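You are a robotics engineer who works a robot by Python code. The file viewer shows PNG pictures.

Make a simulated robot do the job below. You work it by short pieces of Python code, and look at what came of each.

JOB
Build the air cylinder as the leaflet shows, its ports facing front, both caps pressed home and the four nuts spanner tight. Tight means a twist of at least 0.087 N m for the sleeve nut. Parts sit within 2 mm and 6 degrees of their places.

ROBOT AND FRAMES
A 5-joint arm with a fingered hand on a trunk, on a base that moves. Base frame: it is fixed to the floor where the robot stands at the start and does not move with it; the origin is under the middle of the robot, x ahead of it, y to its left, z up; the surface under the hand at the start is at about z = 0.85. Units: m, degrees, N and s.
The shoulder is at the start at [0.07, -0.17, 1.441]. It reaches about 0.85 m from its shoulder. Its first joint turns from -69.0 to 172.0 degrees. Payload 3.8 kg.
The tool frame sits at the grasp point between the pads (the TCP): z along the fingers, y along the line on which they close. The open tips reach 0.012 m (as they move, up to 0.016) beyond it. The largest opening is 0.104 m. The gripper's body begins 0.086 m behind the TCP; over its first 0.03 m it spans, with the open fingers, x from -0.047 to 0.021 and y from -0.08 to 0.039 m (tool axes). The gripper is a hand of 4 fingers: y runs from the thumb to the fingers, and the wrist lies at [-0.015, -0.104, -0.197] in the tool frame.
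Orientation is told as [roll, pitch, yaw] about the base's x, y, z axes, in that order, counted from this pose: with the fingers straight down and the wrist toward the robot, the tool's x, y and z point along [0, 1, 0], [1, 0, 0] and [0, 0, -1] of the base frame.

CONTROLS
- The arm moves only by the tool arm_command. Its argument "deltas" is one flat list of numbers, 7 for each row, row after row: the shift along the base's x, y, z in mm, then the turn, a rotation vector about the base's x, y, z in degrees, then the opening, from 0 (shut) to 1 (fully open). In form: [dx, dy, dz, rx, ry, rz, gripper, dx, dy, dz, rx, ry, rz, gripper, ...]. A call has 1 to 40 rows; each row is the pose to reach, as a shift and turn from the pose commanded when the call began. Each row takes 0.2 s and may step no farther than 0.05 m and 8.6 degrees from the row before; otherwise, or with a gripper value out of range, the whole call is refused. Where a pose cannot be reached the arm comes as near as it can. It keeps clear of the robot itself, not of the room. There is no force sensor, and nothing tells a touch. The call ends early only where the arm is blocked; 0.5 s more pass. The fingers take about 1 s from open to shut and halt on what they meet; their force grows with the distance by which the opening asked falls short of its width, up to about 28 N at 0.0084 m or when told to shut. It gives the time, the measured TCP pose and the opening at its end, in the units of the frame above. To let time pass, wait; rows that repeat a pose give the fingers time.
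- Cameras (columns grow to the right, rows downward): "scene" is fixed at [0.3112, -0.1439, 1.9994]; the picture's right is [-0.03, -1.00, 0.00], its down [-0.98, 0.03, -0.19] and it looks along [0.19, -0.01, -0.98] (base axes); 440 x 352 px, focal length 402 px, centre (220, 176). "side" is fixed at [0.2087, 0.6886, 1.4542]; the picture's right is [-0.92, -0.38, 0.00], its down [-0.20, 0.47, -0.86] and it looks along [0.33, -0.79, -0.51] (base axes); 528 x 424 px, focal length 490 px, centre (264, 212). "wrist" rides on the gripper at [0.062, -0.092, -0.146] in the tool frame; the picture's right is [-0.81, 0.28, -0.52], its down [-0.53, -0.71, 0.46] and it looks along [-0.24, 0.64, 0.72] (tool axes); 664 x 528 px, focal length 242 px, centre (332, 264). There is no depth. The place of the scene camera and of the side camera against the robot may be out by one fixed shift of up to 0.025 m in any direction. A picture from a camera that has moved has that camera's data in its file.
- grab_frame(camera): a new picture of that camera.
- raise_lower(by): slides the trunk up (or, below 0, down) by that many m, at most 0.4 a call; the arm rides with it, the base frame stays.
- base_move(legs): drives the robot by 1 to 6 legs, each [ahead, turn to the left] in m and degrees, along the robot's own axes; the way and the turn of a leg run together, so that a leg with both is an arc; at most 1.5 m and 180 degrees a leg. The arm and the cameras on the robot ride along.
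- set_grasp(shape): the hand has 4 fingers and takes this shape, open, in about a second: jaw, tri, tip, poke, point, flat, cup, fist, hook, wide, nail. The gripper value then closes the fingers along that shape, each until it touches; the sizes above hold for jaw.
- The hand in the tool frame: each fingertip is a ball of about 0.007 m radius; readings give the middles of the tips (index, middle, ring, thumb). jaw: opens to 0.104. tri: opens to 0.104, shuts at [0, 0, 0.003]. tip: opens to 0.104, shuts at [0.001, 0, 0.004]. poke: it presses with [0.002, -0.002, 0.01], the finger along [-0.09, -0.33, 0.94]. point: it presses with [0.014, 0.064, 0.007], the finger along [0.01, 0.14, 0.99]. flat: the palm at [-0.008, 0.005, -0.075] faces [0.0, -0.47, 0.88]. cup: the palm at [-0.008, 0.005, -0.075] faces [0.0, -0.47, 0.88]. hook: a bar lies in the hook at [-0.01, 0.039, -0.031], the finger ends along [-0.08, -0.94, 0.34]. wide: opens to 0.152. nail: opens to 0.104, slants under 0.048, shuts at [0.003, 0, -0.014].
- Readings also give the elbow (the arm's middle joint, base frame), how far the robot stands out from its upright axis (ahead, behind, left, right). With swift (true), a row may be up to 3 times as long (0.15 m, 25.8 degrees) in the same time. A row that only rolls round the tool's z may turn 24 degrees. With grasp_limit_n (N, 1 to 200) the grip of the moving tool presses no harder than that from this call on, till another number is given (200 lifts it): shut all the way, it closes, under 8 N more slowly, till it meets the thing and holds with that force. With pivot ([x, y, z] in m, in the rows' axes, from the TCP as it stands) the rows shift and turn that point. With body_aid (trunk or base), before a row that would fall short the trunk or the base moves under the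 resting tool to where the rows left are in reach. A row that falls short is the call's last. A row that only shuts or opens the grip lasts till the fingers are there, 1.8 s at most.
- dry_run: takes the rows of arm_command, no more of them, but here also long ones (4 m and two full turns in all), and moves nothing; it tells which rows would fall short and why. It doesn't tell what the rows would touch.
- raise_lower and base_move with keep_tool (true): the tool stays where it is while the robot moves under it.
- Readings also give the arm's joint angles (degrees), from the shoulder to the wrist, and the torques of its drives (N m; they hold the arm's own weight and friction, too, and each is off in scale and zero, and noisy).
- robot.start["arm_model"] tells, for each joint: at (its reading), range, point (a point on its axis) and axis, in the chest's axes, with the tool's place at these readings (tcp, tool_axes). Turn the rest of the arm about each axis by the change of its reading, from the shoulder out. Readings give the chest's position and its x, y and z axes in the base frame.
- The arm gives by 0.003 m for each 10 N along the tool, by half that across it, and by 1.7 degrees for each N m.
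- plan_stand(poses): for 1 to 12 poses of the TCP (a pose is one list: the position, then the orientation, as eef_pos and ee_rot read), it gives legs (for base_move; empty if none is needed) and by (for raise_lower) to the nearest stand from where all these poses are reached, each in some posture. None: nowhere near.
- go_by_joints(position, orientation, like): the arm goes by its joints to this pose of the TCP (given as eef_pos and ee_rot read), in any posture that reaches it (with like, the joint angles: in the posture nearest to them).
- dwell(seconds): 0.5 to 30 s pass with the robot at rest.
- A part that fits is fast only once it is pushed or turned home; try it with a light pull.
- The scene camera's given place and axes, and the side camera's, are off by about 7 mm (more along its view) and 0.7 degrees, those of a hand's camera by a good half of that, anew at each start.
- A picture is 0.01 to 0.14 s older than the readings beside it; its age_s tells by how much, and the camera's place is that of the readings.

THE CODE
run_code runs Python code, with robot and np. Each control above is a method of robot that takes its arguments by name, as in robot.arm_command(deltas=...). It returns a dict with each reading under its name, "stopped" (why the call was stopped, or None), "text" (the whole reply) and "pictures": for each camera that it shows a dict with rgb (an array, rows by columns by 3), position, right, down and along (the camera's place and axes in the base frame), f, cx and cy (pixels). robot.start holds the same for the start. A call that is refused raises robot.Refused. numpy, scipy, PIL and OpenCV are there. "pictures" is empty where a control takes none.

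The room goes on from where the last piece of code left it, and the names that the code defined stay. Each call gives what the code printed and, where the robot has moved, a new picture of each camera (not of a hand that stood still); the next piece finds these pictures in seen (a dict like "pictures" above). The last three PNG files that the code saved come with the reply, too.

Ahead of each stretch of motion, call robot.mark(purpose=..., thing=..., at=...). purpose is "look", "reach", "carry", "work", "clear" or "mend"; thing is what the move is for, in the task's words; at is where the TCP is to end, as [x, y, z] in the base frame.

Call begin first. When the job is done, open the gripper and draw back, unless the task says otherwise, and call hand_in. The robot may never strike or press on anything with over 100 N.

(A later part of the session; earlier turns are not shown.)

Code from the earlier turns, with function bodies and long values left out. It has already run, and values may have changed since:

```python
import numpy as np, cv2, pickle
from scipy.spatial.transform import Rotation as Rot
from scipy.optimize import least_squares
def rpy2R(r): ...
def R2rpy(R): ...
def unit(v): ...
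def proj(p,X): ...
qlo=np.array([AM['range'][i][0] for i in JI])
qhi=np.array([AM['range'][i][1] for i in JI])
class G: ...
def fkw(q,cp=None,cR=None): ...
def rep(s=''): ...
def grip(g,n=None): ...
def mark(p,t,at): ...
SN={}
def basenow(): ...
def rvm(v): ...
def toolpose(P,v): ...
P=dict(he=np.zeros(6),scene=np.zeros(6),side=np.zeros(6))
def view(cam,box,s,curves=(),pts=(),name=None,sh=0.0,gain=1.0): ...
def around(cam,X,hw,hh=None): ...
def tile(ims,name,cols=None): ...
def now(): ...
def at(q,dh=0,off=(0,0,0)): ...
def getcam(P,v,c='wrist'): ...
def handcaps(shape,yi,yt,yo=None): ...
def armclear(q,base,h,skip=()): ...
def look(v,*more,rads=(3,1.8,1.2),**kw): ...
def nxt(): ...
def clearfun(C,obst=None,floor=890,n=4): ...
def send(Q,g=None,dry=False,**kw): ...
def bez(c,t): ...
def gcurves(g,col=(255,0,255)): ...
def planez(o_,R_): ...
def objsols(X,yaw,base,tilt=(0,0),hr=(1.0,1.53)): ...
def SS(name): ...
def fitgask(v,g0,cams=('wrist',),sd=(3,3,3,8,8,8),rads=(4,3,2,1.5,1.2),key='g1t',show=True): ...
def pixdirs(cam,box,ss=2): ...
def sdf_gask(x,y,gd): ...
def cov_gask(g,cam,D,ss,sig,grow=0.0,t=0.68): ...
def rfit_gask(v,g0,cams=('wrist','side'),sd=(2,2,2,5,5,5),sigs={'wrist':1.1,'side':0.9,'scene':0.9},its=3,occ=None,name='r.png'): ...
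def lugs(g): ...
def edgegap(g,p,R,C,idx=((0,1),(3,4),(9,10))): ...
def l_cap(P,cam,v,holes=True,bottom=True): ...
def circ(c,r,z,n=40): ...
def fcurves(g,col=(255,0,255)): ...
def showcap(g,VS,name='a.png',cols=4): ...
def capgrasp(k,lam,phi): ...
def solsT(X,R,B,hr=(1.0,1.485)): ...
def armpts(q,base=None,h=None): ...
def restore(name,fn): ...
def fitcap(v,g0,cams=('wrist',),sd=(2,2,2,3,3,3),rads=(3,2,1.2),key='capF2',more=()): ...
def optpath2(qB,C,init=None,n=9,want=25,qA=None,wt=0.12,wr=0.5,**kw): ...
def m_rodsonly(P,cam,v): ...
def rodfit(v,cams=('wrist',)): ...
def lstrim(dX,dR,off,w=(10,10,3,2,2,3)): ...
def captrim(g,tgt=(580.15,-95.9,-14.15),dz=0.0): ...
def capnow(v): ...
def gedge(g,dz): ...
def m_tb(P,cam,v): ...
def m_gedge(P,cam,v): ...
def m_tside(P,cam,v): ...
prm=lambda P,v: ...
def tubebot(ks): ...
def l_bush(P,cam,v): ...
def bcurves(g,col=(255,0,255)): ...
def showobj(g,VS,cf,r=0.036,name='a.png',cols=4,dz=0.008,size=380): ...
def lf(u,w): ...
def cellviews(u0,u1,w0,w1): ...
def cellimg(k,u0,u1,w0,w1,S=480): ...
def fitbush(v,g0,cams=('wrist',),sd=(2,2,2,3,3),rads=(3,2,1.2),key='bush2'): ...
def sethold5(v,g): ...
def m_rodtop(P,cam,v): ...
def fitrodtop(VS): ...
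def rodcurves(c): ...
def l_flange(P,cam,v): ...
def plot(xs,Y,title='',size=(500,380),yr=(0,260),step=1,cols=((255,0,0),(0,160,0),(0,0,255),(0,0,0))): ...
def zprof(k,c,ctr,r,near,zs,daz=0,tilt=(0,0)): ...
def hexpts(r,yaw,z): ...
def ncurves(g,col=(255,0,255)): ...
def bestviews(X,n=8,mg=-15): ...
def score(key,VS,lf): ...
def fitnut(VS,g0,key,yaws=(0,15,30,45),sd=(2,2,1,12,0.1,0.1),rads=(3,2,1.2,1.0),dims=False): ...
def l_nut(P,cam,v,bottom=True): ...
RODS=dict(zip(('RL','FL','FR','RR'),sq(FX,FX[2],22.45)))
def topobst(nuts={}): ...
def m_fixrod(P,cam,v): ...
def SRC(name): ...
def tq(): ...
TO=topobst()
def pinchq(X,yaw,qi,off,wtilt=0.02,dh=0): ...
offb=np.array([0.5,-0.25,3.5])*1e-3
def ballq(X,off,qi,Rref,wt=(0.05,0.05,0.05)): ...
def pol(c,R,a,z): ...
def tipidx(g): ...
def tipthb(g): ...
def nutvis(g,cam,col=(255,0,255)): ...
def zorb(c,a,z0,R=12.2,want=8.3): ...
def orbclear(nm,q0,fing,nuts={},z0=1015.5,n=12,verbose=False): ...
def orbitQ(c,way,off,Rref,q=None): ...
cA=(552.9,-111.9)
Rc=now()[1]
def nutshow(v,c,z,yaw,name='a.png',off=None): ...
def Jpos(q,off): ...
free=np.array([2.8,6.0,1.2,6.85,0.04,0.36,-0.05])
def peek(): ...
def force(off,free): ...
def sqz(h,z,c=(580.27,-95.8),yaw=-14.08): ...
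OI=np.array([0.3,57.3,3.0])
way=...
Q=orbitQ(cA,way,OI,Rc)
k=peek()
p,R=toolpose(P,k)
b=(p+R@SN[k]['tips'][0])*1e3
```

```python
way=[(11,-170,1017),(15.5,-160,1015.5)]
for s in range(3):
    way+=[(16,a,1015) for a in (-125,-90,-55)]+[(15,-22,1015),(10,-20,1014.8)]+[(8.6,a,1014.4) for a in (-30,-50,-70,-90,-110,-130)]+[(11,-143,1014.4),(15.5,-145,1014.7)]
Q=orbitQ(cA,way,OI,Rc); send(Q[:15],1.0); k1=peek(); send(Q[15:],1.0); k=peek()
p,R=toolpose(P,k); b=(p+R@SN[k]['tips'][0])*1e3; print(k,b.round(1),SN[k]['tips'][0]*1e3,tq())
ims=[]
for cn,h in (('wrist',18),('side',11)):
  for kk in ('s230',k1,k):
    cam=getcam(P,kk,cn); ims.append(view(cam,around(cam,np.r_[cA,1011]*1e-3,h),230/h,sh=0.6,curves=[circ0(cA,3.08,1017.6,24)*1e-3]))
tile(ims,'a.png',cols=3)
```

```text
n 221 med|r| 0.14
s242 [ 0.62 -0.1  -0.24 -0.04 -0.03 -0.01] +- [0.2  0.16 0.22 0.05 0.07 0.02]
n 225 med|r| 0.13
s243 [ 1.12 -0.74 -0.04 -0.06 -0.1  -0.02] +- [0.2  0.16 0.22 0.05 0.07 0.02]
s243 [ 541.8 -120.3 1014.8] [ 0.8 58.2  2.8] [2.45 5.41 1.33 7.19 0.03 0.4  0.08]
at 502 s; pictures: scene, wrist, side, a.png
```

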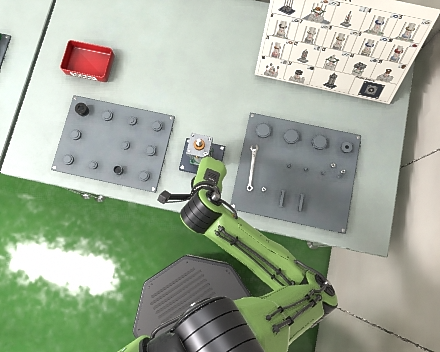

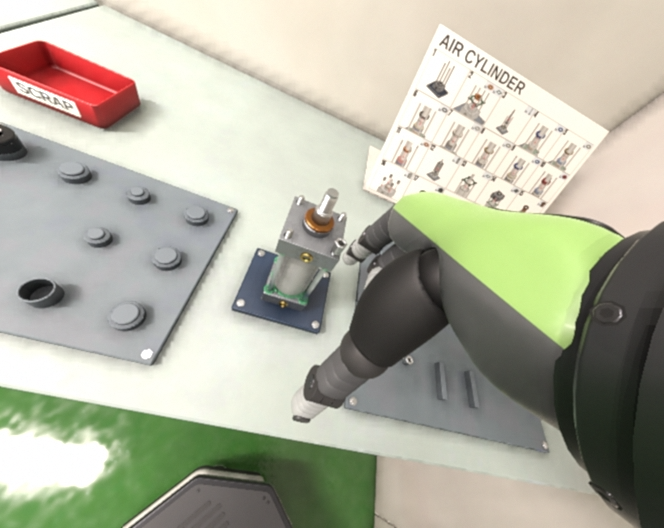

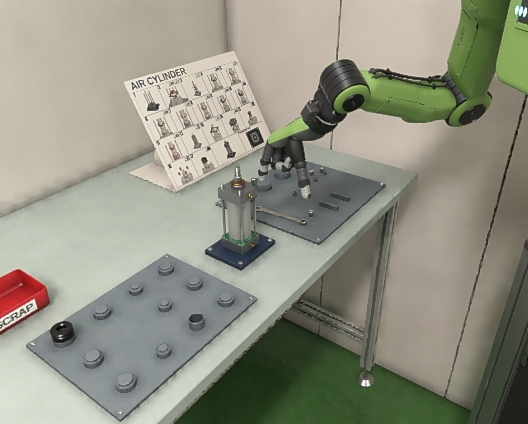

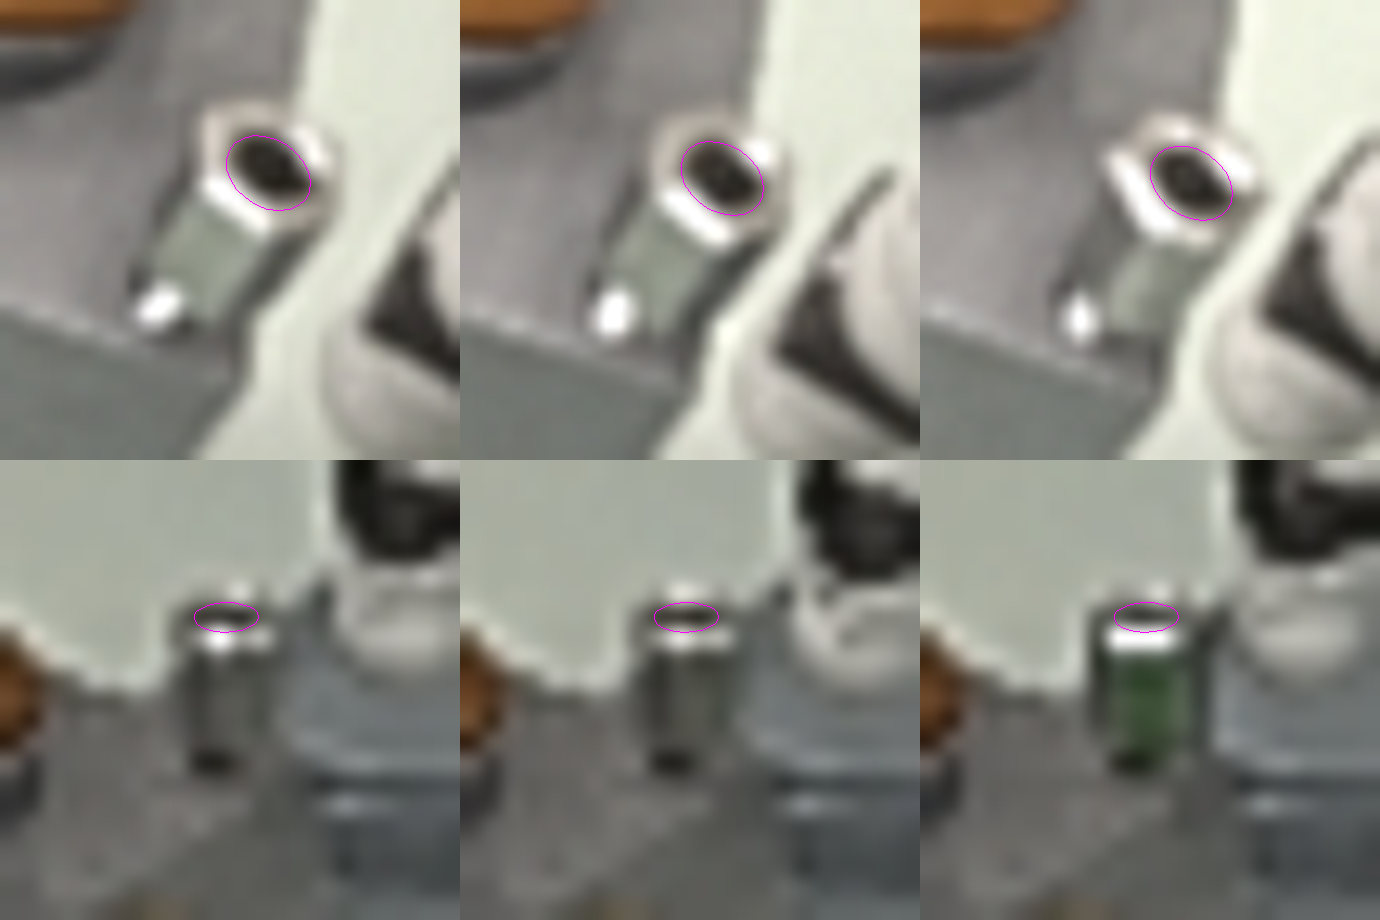

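```python
Rp=rpy2R([0,0,-15]); Ra=now()[1]; q=G.q.copy(); Q=[]; gs=[]
G.dp=np.array([0.7,-1.5,2.4])*1e-3
X0=at(G.q,0,OI*1e-3)*1e3; offe=np.array([0.8,16.5,3.3]); Xe=np.r_[cA,1013.5]+Rp@(offe-[0.5,-0.25,3.3])
ways=[(0.0,X0+[0,0,7]),(0.15,pol(cA,15,-125,1026)),(0.4,pol(cA,15,-90,1027)),(0.65,pol(cA,16,-60,1027)),(0.88,pol(cA,16.5,-35,1026.5)),(1.0,Xe+[0,0,10]),(1.0,Xe+[0,0,4]),(1.0,Xe)]
for t,X in ways:
    off=OI*(1-t)+offe*t; Rr=rvm(t*np.degrees(Rot.from_matrix(Rp@Ra.T).as_rotvec()))@Ra
    q=ballq(X,off,q,Rr); Q.append(q); gs.append(1-0.8*t)
    C=handcaps('tip',off[1],-off[1]-1); print(np.round(q),round(clearfun(C,topobst({'FR':1017.7}),floor=0)(q).min(),1))
print(R2rpy(G.dR@fkw(q)[1]))
```

```text
[-21.  31. 135. -91.  75.] 3.4
[-20.  32. 134. -91.  74.] 5.1
[-17.  33. 132. -91.  71.] 5.8
[-15.  34. 129. -91.  67.] 6.6
[-12.  33. 126. -91.  62.] 6.6
[-10.  32. 124. -91.  59.] 5.1
[-10.  32. 123. -90.  59.] 4.0
[-11.  31. 123. -89.  59.] 2.7
[  0.0693   0.1084 -14.9501]
at 502 s; pictures: none, as the robot has not moved
```

```python
mark('mend','nut (front right)',at(Q[-1])); send(Q,gs); grip(0,6); k1=look(nxt()); print(tq(),G.r['fingertips'],G.w); t_0=tq()
Rl=now()[1]; Xc=at(G.q,0,offb)*1e3; print(Xc)
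q=ballq(Xc+[0,0,3.0],offb*1e3,G.q,Rl); send([q],0.0); k=peek(); print(tq(),G.r['fingertips'],G.w)
p,R=toolpose(P,k); print((p+R@offb)*1e3,'F',force(offb*1e3,t_0).round(1))
ims=[]
for cn,h in (('wrist',24),('side',11)):
  for kk in (k1,k):
    cam=getcam(P,kk,cn); ims.append(view(cam,around(cam,np.r_[cA,1011]*1e-3,h),250/h,sh=0.6,curves=[circ0(cA,3.08,1017.6,24)*1e-3]))
tile(ims,'a.png',cols=2)
```

```text
n 210 med|r| 0.11
s244 [-0.15 -1.01 -0.32 -0.04 -0.06 -0.01] +- [0.19 0.11 0.15 0.03 0.06 0.03]
corr mm [ 0.72 -1.49  1.65] deg [-0.27  0.14  0.1 ]
[ 6.15  6.29  1.24  6.85  0.06  0.21 -0.01] [[0.0015, 0.0113, 0.003], [-0.0079, -0.0026, -0.0503], [-0.0245, -0.0079, -0.059], [0.001, -0.0107, 0.0012]] 0.0162
[ 552.9381 -111.9174 1012.5292]
n 207 med|r| 0.10
s245 [ 0.15  0.7  -0.32 -0.01  0.01  0.02] +- [0.19 0.12 0.15 0.03 0.06 0.03]
[6.72 7.12 1.11 7.86 0.05 0.33 0.05] [[0.0015, 0.0113, 0.003], [-0.0089, -0.0027, -0.058], [-0.0244, -0.0054, -0.0648], [-0.0002, -0.0114, 0.0022]] 0.0154
[ 553.0773 -111.581  1014.598 ] F [-0.3 -0.4  3.5]
at 506 s; pictures: scene, wrist, side, a.png
```

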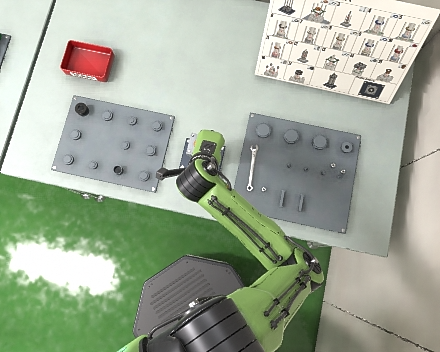

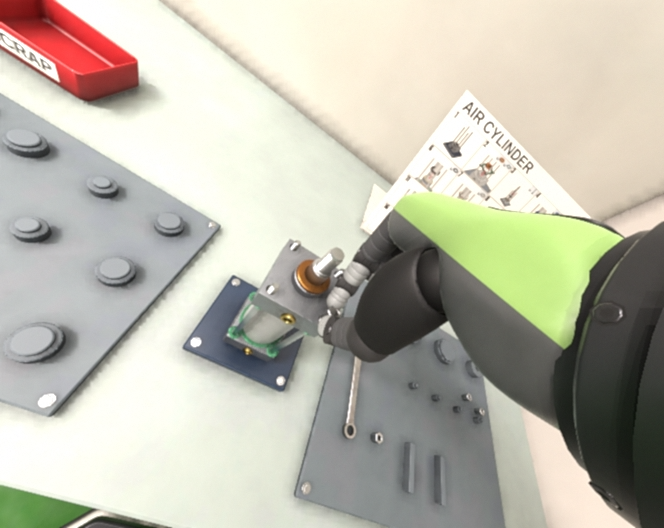

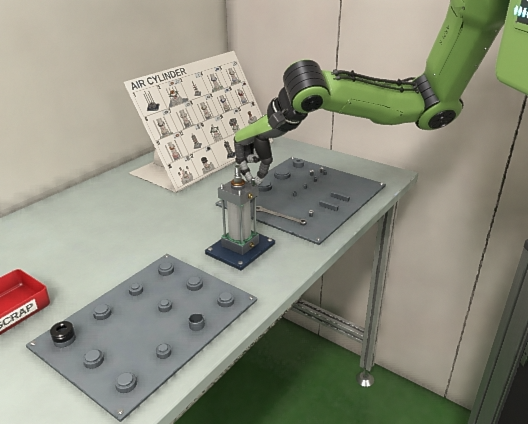

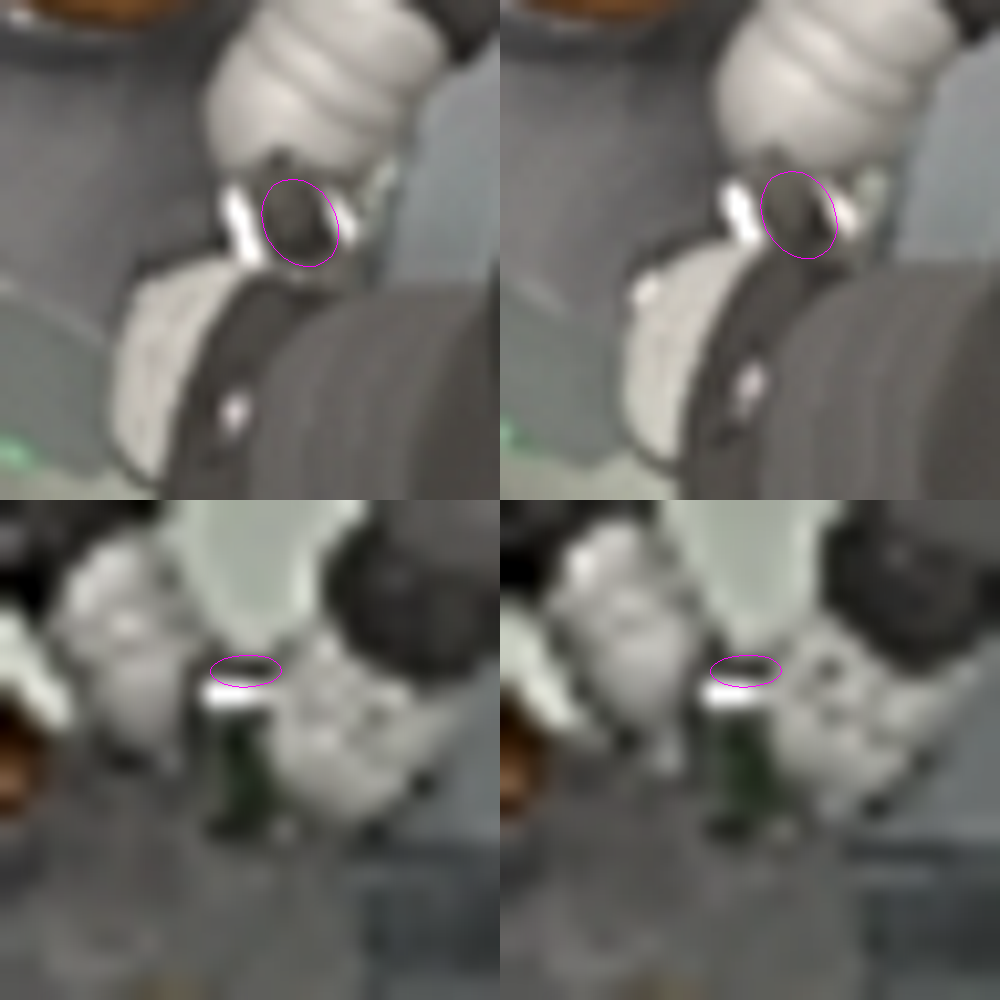

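```python
G.dp=np.array([0.7,-1.5,2.2])*1e-3; OB=np.array([0.9,17.0,3.3]); Rb_=rpy2R([0,0,-15]); t_free=np.array([6.3,6.3,1.15,6.6,0.06,0.34,0.03])
def ballinfo(k,off,fr,i=0):
    p,R=toolpose(P,k); b=(p+R@SN[k]['tips'][i])*1e3; print(k,'ball',b.round(1),'R %.1f az %.0f'%(np.hypot(*(b[:2]-cA)),np.degrees(np.arctan2(b[1]-cA[1],b[0]-cA[0]))),'F',force(off,fr).round(1),'tip',(SN[k]['tips'][i]*1e3).round(1))
mark('work','nut (front right)',np.r_[cA,1013]*1e-3)
Q=orbitQ(cA,[(13,-17,1013.5),(11,-20,1013),(7,-28,1012.5),(6.5,-45,1012.5)],OB,Rb_); send(Q,[0.15,0.2,0.2,0.2],grasp_limit_n=200); ks=[peek()]; ballinfo(ks[-1],OB,t_free)
for a in (-58,-71,-84,-97,-110):
    send(orbitQ(cA,[(6.5,a,1012.5)],OB,Rb_),0.2); ks.append(peek()); ballinfo(ks[-1],OB,t_free)
ims=[]
for k in ks:
    cam=getcam(P,k,'wrist'); ims.append(view(cam,around(cam,np.r_[cA,1012]*1e-3,22),220/22,sh=0.6))
for k in ks:
    cam=getcam(P,k,'side'); ims.append(view(cam,around(cam,np.r_[cA,1012]*1e-3,10),220/10,sh=0.6))
tile(ims[:6],'a.png',cols=3); tile(ims[6:],'b.png',cols=3)
```

```text
n 213 med|r| 0.11
s246 [ 0.12 -0.57  0.46 -0.12 -0.06  0.03] +- [0.19 0.12 0.15 0.03 0.06 0.02]
s246 ball [ 562.7 -116.7 1013.1] R 10.9 az -26 F [-4.8  0.6 -2.8] tip [ 0.5 19.3  4.3]
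n 212 med|r| 0.11
s247 [ 1.18 -1.88 -0.92 -0.13 -0.13  0.05] +- [0.2  0.12 0.15 0.03 0.06 0.03]
s247 ball [ 559.2 -118.  1012.7] R 8.8 az -44 F [-9.6  4.  -1.1] tip [ 0.6 16.3  4.2]
n 178 med|r| 0.38
s248 [ 0.13 -0.41  3.   -0.01 -0.    0.4 ] +- [0.24 0.14 0.2  0.04 0.07 0.03]
s248 ball [ 541.9 -116.3 1019.8] R 11.9 az -158 F [-1.1  2.8  1.6] tip [ 2.6  2.9 -0.9]
n 222 med|r| 0.12
s249 [ 0.77 -0.03 -0.1   0.   -0.1   0.03] +- [0.2  0.12 0.15 0.03 0.06 0.02]
s249 ball [ 541.2 -112.9 1017.7] R 11.8 az -175 F [ 9.6 -2.8 -4.7] tip [1.9 7.3 1.1]
n 214 med|r| 0.11
s250 [ 1.   -0.06  0.2  -0.07 -0.09 -0.  ] +- [0.19 0.12 0.14 0.03 0.06 0.02]
s250 ball [ 555.5 -122.1 1011.3] R 10.5 az -76 F [-4.1  2.9  2.9] tip [-0.7 21.9  4.8]
n 222 med|r| 0.10
s251 [ 0.66 -0.45  0.34 -0.08 -0.1  -0.08] +- [0.2  0.12 0.15 0.03 0.06 0.02]
s251 ball [ 543.5 -117.7 1014.4] R 11.1 az -148 F [-1.2  1.7  0.3] tip [ 1.  13.3  3.1]
at 512 s; pictures: scene, wrist, side, a.png, b.png
```

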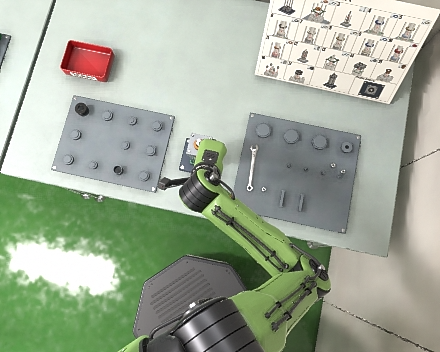

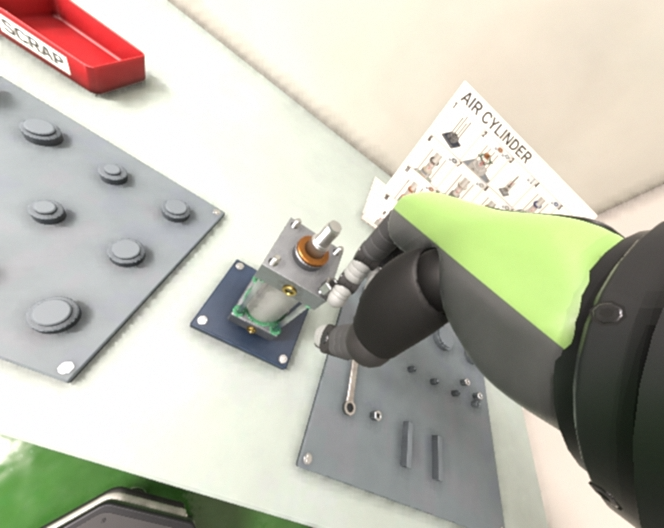

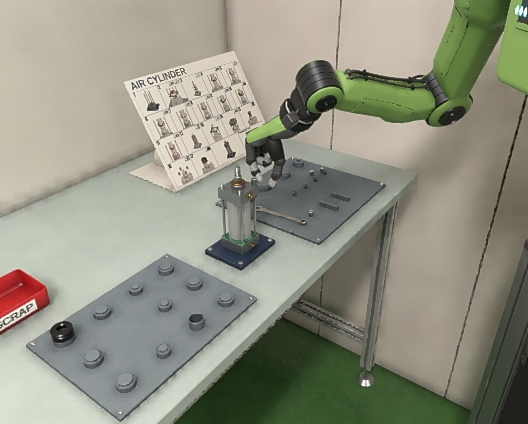

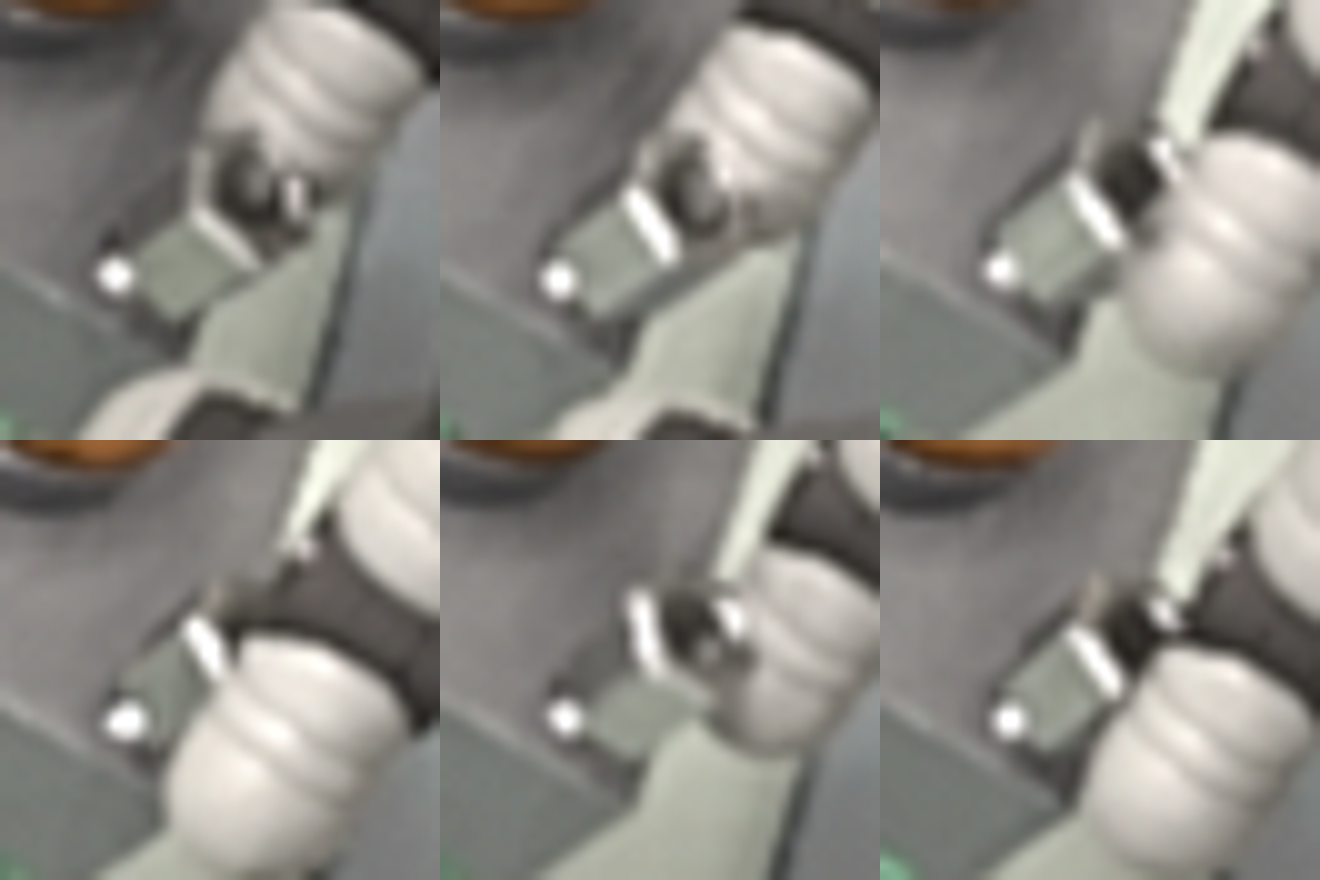

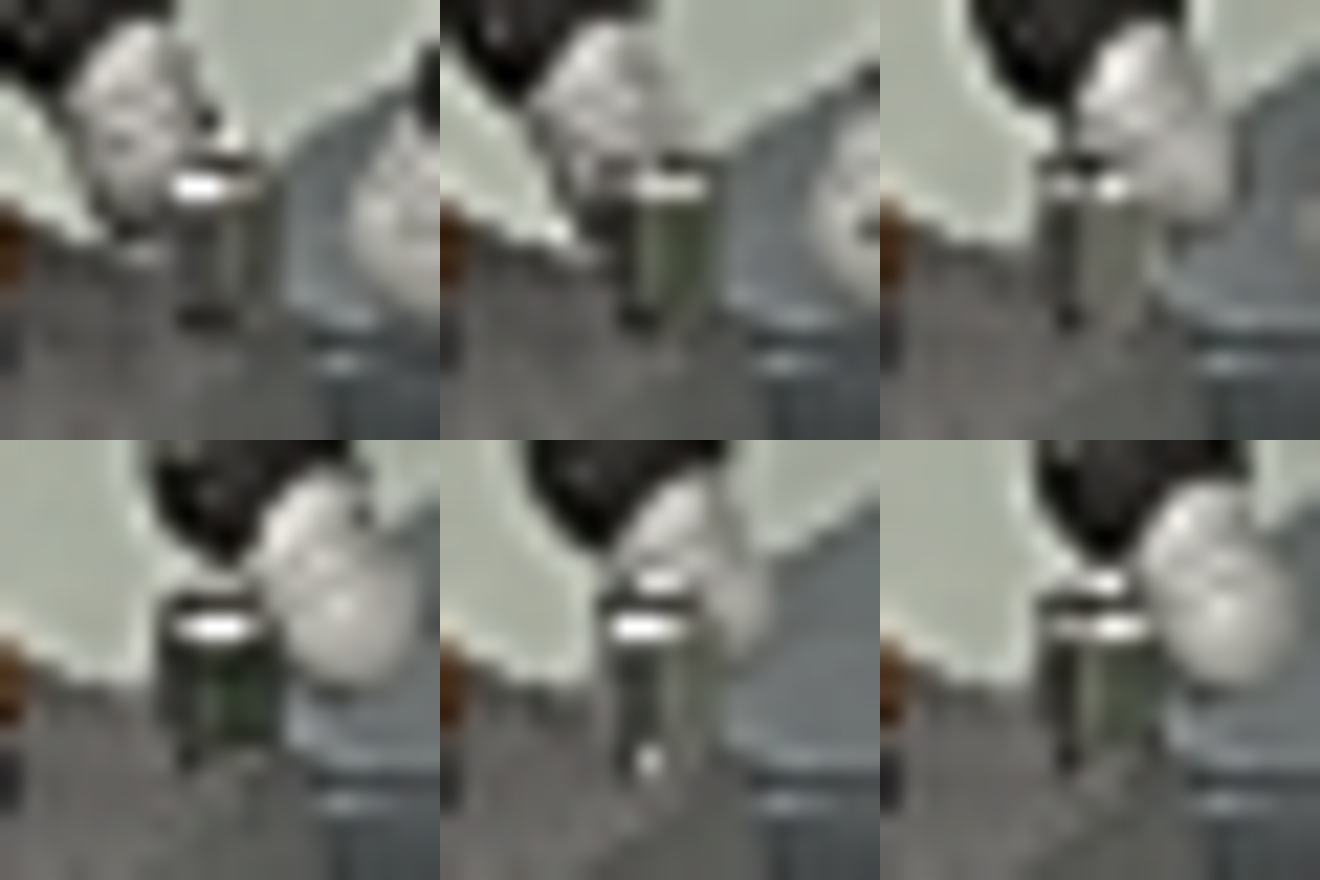

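```python
def holez(k,c,z0=1017.6,cn='wrist'):
    cam=getcam(P,k,cn); a=cam['rgb'].astype(float).mean(2); u=proj(cam,np.r_[c,z0]*1e-3)
    yy,xx=np.mgrid[0:a.shape[0],0:a.shape[1]]; U=np.stack([xx+.5,yy+.5],-1)
    for it in range(5):
        m=np.linalg.norm(U-u,axis=2)<3.6; w=np.maximum(np.percentile(a[m],55)-a[m],0); u=(U[m]*w[:,None]).sum(0)/w.sum()
    zs=np.arange(1010,1022,0.02); pu=proj(cam,np.c_[np.full(len(zs),c[0]),np.full(len(zs),c[1]),zs]*1e-3); d=np.linalg.norm(pu-u,axis=1); i=d.argmin()
    t=unit(pu[-1]-pu[0]); return zs[i],float(np.cross(t,u-pu[i]))
for k in ['s%d'%i for i in (224,225,226,227,228,229,230,231,232,233,234,235,236,237,238,241,242,243,244,245,246,247,250,251)]:
    z,r=holez(k,cA); print(k,'%.2f side %.2f px'%(z,r))
```

```text
s224 1017.30 side 2.88 px
s225 1017.60 side 0.16 px
s226 1017.82 side -0.11 px
s227 1018.04 side 0.10 px
s228 1018.38 side 0.25 px
s229 1018.24 side 0.27 px
s230 1018.10 side 0.04 px
s231 1017.72 side -0.03 px
s232 1018.14 side 0.14 px
s233 1018.44 side 0.18 px
s234 1018.38 side 0.10 px
s235 1017.72 side 0.02 px
s236 1017.88 side 0.21 px
s237 1018.06 side 0.17 px
s238 1018.14 side 0.15 px
s241 1018.06 side 0.90 px
s242 1017.78 side 0.03 px
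s243 1017.54 side 0.14 px
s244 1017.00 side 1.84 px
s245 1016.66 side 3.91 px
s246 1016.16 side 1.01 px
s247 1015.78 side -0.29 px
s250 1016.80 side -0.97 px
s251 1016.66 side 0.09 px
at 512 s; pictures: none, as the robot has not moved
```

```python
send(orbitQ(cA,[(10,-128,1012.5),(17,-125,1013)],OB,Rb_),0.2); k=look(nxt()); ballinfo(k,OB,t_free); print(holez(k,cA))
ims=[]
for cn,h in (('wrist',22),('side',11)):
  for kk in ('s225',k):
    cam=getcam(P,kk,cn); ims.append(view(cam,around(cam,np.r_[cA,1011]*1e-3,h),250/h,sh=0.6,curves=[circ0(cA,3.08,1017.6,24)*1e-3]))
tile(ims,'a.png',cols=2)
```

```text
n 224 med|r| 0.12
s252 [-0.54 -1.14 -0.6  -0.08 -0.02  0.02] +- [0.2  0.12 0.15 0.03 0.06 0.02]
corr mm [ 0.11 -1.25  2.37] deg [-0.37  0.15  0.12]
s252 ball [ 543.4 -126.3 1012.2] R 17.3 az -123 F [-1.2  0.6 -0.1] tip [ 0.4 18.   4.2]
(np.float64(1017.0799999999936), -0.2268780674081023)
at 513 s; pictures: scene, wrist, side, a.png
```

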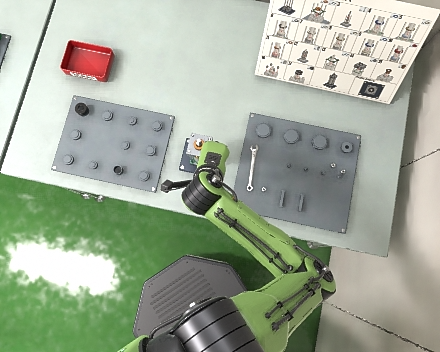

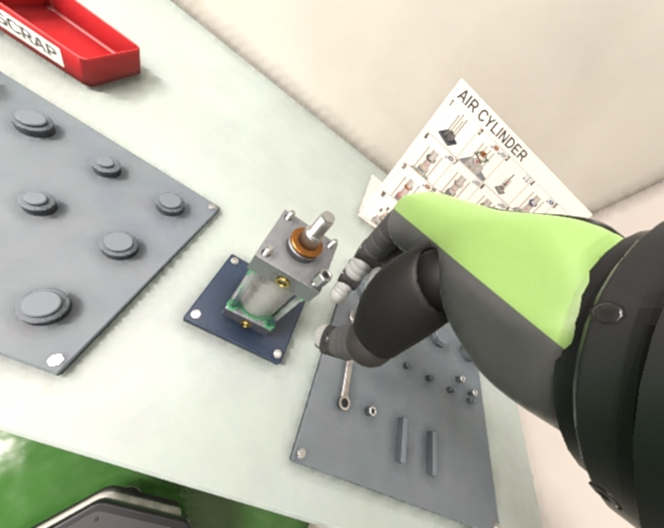

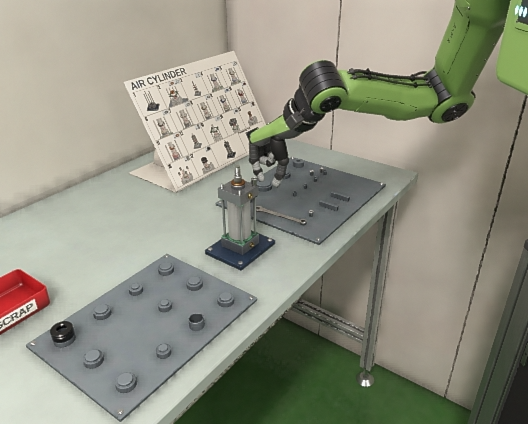

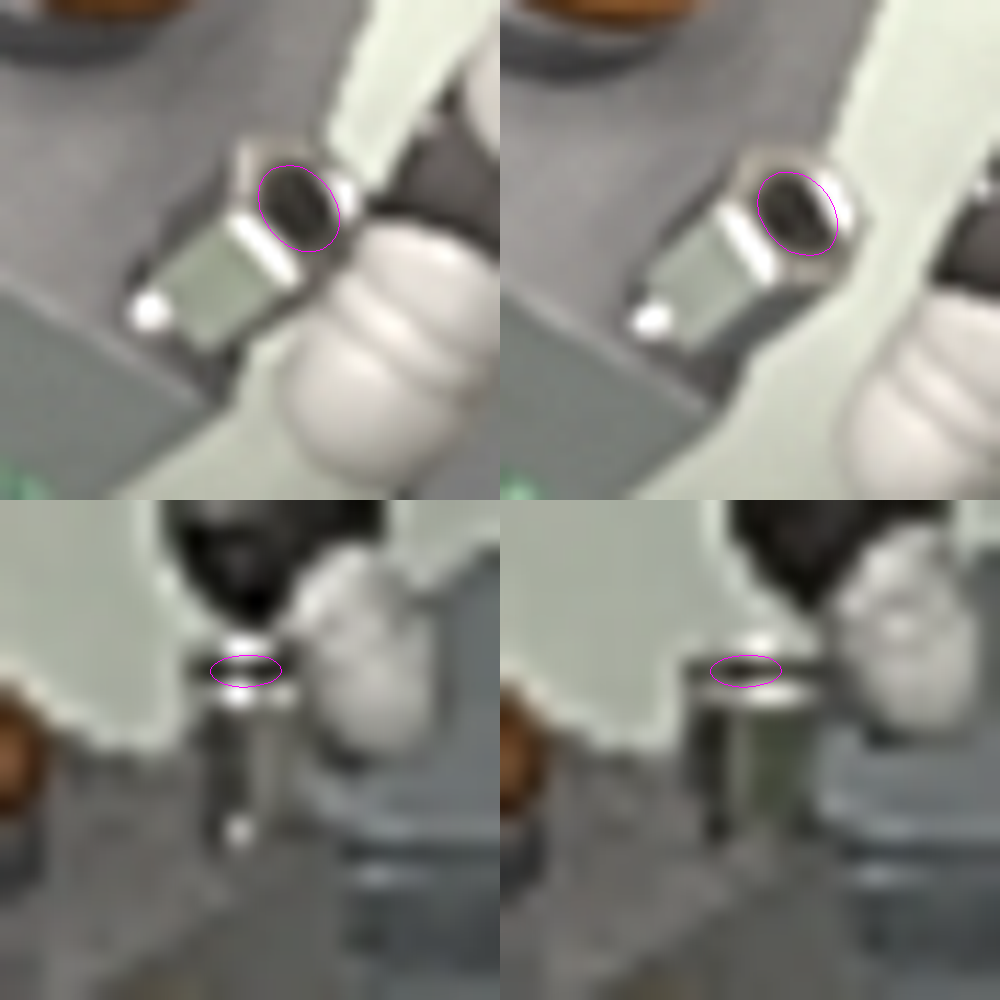

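```python
AX=np.array([0,0.6018,0.7986]); Co=handcaps('tip',57.5,-59.3)
def drillq(X,q5,qi,dh=0,off=OI,lean=(0,0)):
    """ball at X with the roll axis as near upright (plus lean) as may be"""
    t=unit(np.array([lean[0],lean[1],-1.0]))
    def f(x):
        q=np.r_[x,q5]; p,R=fkw(q); R=G.dR@R; return np.r_[3*((p+G.dp+[0,0,dh])*1e3+R@off-X),3*(R@AX-t),1e-4*(x-qi[:4])]
    s=least_squares(f,np.clip(qi[:4],qlo[:4]+2.01,qhi[:4]-2.01),bounds=(qlo[:4]+2,qhi[:4]-2)); q=np.r_[s.x,q5]; a=G.dR@fkw(q)[1]@AX
    return q,np.abs(s.fun[:3]).max()/3,np.degrees(np.arccos(-a[2])),np.degrees(np.arctan2(-a[1],-a[0]))
print(qlo,qhi)
for nm in ('FR','RR','FL','RL'):
    c=RODS[nm]; cf=clearfun(Co,[o for o in TO if np.hypot(o[0]-c[0],o[1]-c[1])>3],floor=0)
    for dh in (-0.05,0,0.045):
        q=G.q.copy(); row=[]
        for q5 in range(-170,171,48):
            q,e,ga,az=drillq(np.r_[c,1023],q5,q,dh); row.append('%.0f/%.0f'%(ga,cf(q,dh).min())+('!' if e>0.5 else ''))
        print(nm,dh,np.round(q),'lean az %.0f'%az,row)
```

```text
[ -66.  -23.    2. -115. -172.] [170. 147. 144. 115. 172.]
FR -0.05 [  -2.   24.  135. -113.  166.] lean az 165 ['31/12', '32/12', '34/13', '35/13', '34/14', '32/13', '31/13', '31/12']
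FR 0 [   1.   20.  124. -113.  166.] lean az 152 ['24/12', '25/12', '27/13', '28/13', '27/13', '25/13', '24/13', '23/13']
FR 0.045 [   4.   18.  112. -113.  166.] lean az 130 ['18/12', '19/13', '21/13', '22/13', '22/8', '21/12', '19/13', '18/13']
RR -0.05 [   5.   25.  126. -113.  166.] lean az 157 ['31/1', '32/7', '34/-5', '35/-8', '34/4', '33/13', '31/5', '31/0']
RR 0 [   8.   22.  114. -113.  166.] lean az 142 ['24/3', '25/4', '27/-9', '28/-4', '28/8', '26/11', '25/4', '24/2']
RR 0.045 [  13.   19.   99. -113.  166.] lean az 116 ['19/6', '20/-0', '22/-8', '23/1', '23/13', '22/10', '20/4', '19/3']
FL -0.05 [   3.   18.  132. -113.  166.] lean az 174 ['29/13', '30/12', '31/12', '32/12', '31/12', '29/12', '28/13', '28/13']
FL 0 [   6.   15.  121. -113.  166.] lean az 162 ['21/13', '22/12', '23/12', '24/12', '24/12', '22/12', '21/13', '20/13']
FL 0.045 [  10.   14.  108. -113.  166.] lean az 136 ['14/13', '15/12', '17/12', '18/12', '18/12', '17/13', '15/12', '14/13']
RL -0.05 [  10.   20.  122. -113.  166.] lean az 165 ['28/-5', '29/8', '30/13', '31/12', '31/6', '29/6', '28/7', '28/-5']
RL 0 [  13.   17.  110. -113.  166.] lean az 149 ['20/-0', '21/11', '22/13', '24/12', '24/11', '22/10', '21/12', '20/1']
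RL 0.045 [  19.   16.   93. -113.  166.] lean az 115 ['15/6', '16/13', '17/13', '19/12', '19/12', '17/12', '16/12', '15/7']
at 513 s; pictures: none, as the robot has not moved
```

```python
def drillrows(c,segs,q,step=8.0,off=OI):
    """segs: (q5, z) way points"""
    Q=[]; a0,z0=segs[0]
    q=drillq(np.r_[c,z0],a0,q,off=off)[0]
    for a1,z1 in segs[1:]:
        n=max(1,int(np.ceil(abs(a1-a0)/step)),int(np.ceil(abs(z1-z0)/4.5)))
        for t in np.arange(1,n+1)/n: q=drillq(np.r_[c,z0+(z1-z0)*t],a0+(a1-a0)*t,q,off=off)[0]; Q.append(q)
        a0,z0=a1,z1
    return Q
for q5 in range(-170,171,34):
    q,e,ga,az=drillq(np.r_[cA,1023],q5,G.q); R=G.dR@fkw(q)[1]; fa=R@unit(np.array([0.16,-0.2,-0.96])); print(q5,np.round(q),'finger lean %.0f'%np.degrees(np.arccos(fa[2])),armclear(q,basenow(),G.h),end=' | ')
qa=drillq(np.r_[cA,1031],-25,G.q)[0]
# way there: rise, open and unwind together
Qw=[]; gw=[]; X0=at(G.q,0,OB*1e-3)*1e3; n=14
for i in range(1,n+1):
    t=i/n; s=min(1,t*1.6); qi=G.q+(qa-G.q)*t; off=OB*(1-s)+OI*s
    X=np.r_[X0[:2]+(np.array(cA)-X0[:2])*np.clip((t-0.25)/0.75,0,1),X0[2]+(1031-X0[2])*min(1,t*3.5)]
    Qw.append(ballq(X,off,qi,G.dR@fkw(qi)[1])); gw.append(0.2+0.8*s)
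    print(round(clearfun(handcaps('tip',off[1],-off[1]-1),topobst({'FR':1017.5}),floor=0)(Qw[-1]).min(),1),end=' ')
Qs=drillrows(cA,[(-25,1031),(-25,1019.5),(167,1019.0)],qa); print(len(Qs))
print(send(Qw+Qs[:26],gw+[1.0]*26,dry=True))
```

```text
-170 [   2.   20.  123. -113. -170.] finger lean 40 (114, 'wrist', 'cage') | -136 [   3.   21.  123. -113. -136.] finger lean 48 (114, 'wrist', 'cage') | -102 [   3.   22.  123. -113. -102.] finger lean 52 (114, 'wrist', 'cage') | -68 [   2.   24.  124. -113.  -68.] finger lean 52 (115, 'wrist', 'cage') | -34 [  -0.   25.  125. -113.  -34.] finger lean 47 (116, 'wrist', 'cage') | 0 [  -2.   25.  126. -113.    0.] finger lean 37 (117, 'wrist', 'cage') | 34 [  -3.   24.  127. -113.   34.] finger lean 24 (117, 'wrist', 'cage') | 68 [  -3.   23.  127. -113.   68.] finger lean 9 (116, 'wrist', 'cage') | 102 [  -3.   22.  127. -113.  102.] finger lean 7 (116, 'wrist', 'cage') | 136 [  -1.   21.  126. -113.  136.] finger lean 22 (115, 'wrist', 'cage') | 170 [   1.   20.  124. -113.  170.] finger lean 34 (114, 'wrist', 'cage') | 3.8 5.4 7.8 10.2 9.1 8.2 7.4 6.7 6.3 6.1 6.0 6.1 6.1 6.1 27
every row is in reach
fingertips at the last pose, as now bent (base frame): [[0.563, -0.081, 1.041], [0.53, -0.077, 1.088], [0.514, -0.069, 1.089], [0.572, -0.053, 1.063]]
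at 513 s; pictures: scene, wrist, side
```

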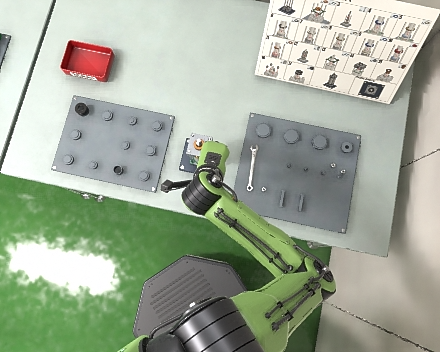

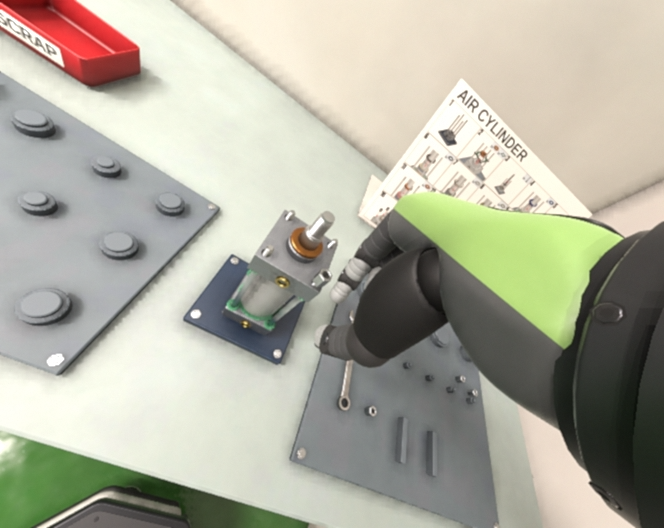

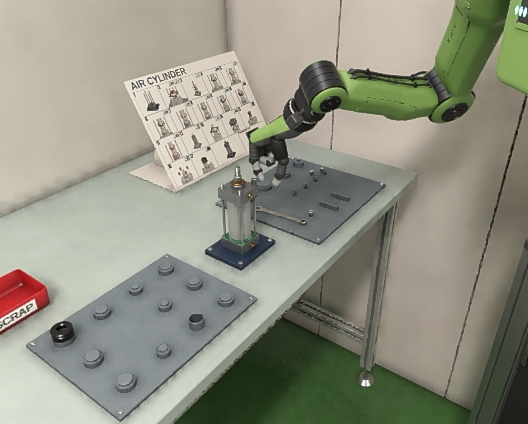

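```python
mark('work','nut (front right)',at(Qw[-1])); send(Qw,gw); rep()
v=look(nxt()); p,R=toolpose(P,v); print((p+R@OI*1e-3)*1e3,SN[v]['tips'][0]*1e3,tq(),holez(v,cA)); nutshow(v,cA,1017.3,-48,off=OI)
```

```text
t516.7 p [ 0.5164 -0.1417  1.0639] rpy [-34.3  31.6  40.6] w0.0989 h1.4400 base [ 0.0284 -0.0216 31.8   ] | meas-model mm [ 0.6 -1.6  2.8] deg [ 0.  -0.2  0.4]
n 294 med|r| 0.11
s253 [ 0.16  0.59 -0.45  0.05 -0.03 -0.05] +- [0.2  0.12 0.15 0.03 0.05 0.02]
corr mm [ 0.66 -0.24  2.14] deg [ 0.09 -0.23  0.29]
[ 553.4277 -110.6528 1030.9657] [-0.2 56.8  2.8] [ 9.04  5.86  1.26  5.92  0.06  0.11 -0.04] (np.float64(1017.4399999999932), 0.025605709879513452)
at 517 s; pictures: scene, wrist, side, a.png
```

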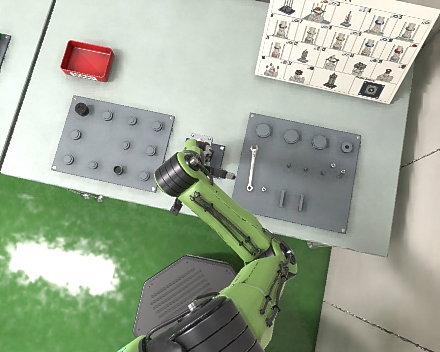

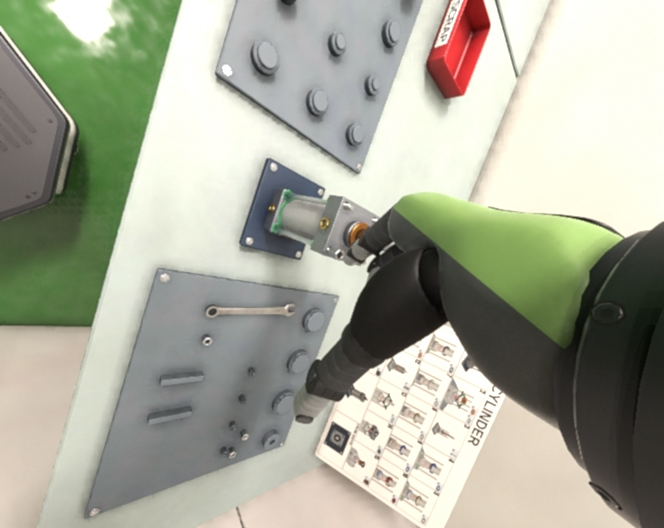

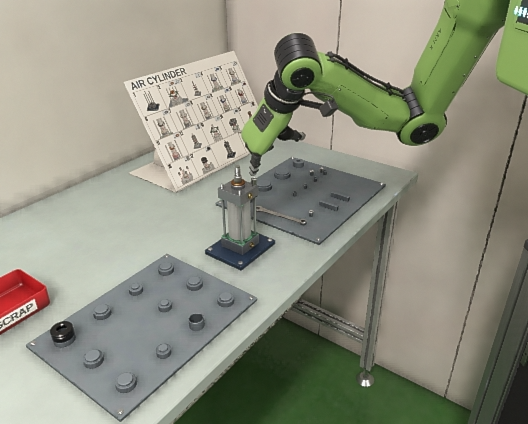

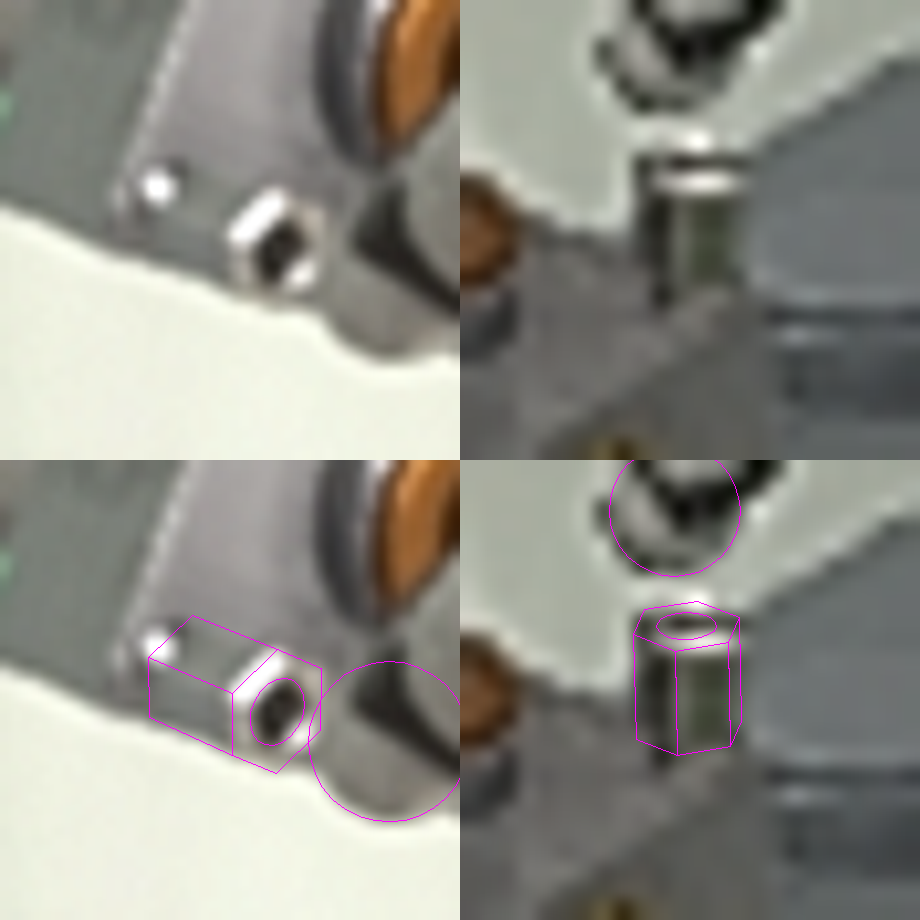

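```python
t_f2=tq(); G.dp=np.array([0.66,-0.6,2.2])*1e-3; G.dR=rvm(np.array([-0.1,-0.05,0.15]))
Qs=drillrows(cA,[(-25,1031),(-22,1024),(-18,1019.0),(8,1018.8)],G.q); send(Qs,1.0); k1=peek(); ballinfo(k1,OI,t_f2)
Qs=drillrows(cA,[(8,1018.8),(32,1018.8)],G.q); send(Qs,1.0); k2=peek(); ballinfo(k2,OI,t_f2)
ims=[]
for cn,h in (('wrist',22),('side',12)):
  for kk in (v,k1,k2):
    cam=getcam(P,kk,cn); ims.append(view(cam,around(cam,np.r_[cA,1013]*1e-3,h),230/h,sh=0.6))
tile(ims,'a.png',cols=3)
```

```text
n 269 med|r| 0.09
s254 [-0.31  0.21 -0.38 -0.03  0.06  0.03] +- [0.19 0.13 0.18 0.03 0.06 0.02]
s254 ball [ 551.3 -112.6 1022.9] R 1.7 az -157 F [ 4.2  1.3 -9.9] tip [-0.3 57.1  2.2]
n 267 med|r| 0.08
s255 [ 0.2  -0.64 -0.   -0.04  0.03  0.04] +- [0.19 0.12 0.19 0.03 0.06 0.02]
s255 ball [ 548.  -110.7 1022.5] R 5.0 az 167 F [-2.1  0.4 -7. ] tip [ 1.3 51.4  4. ]
at 521 s; pictures: scene, wrist, side, a.png
```

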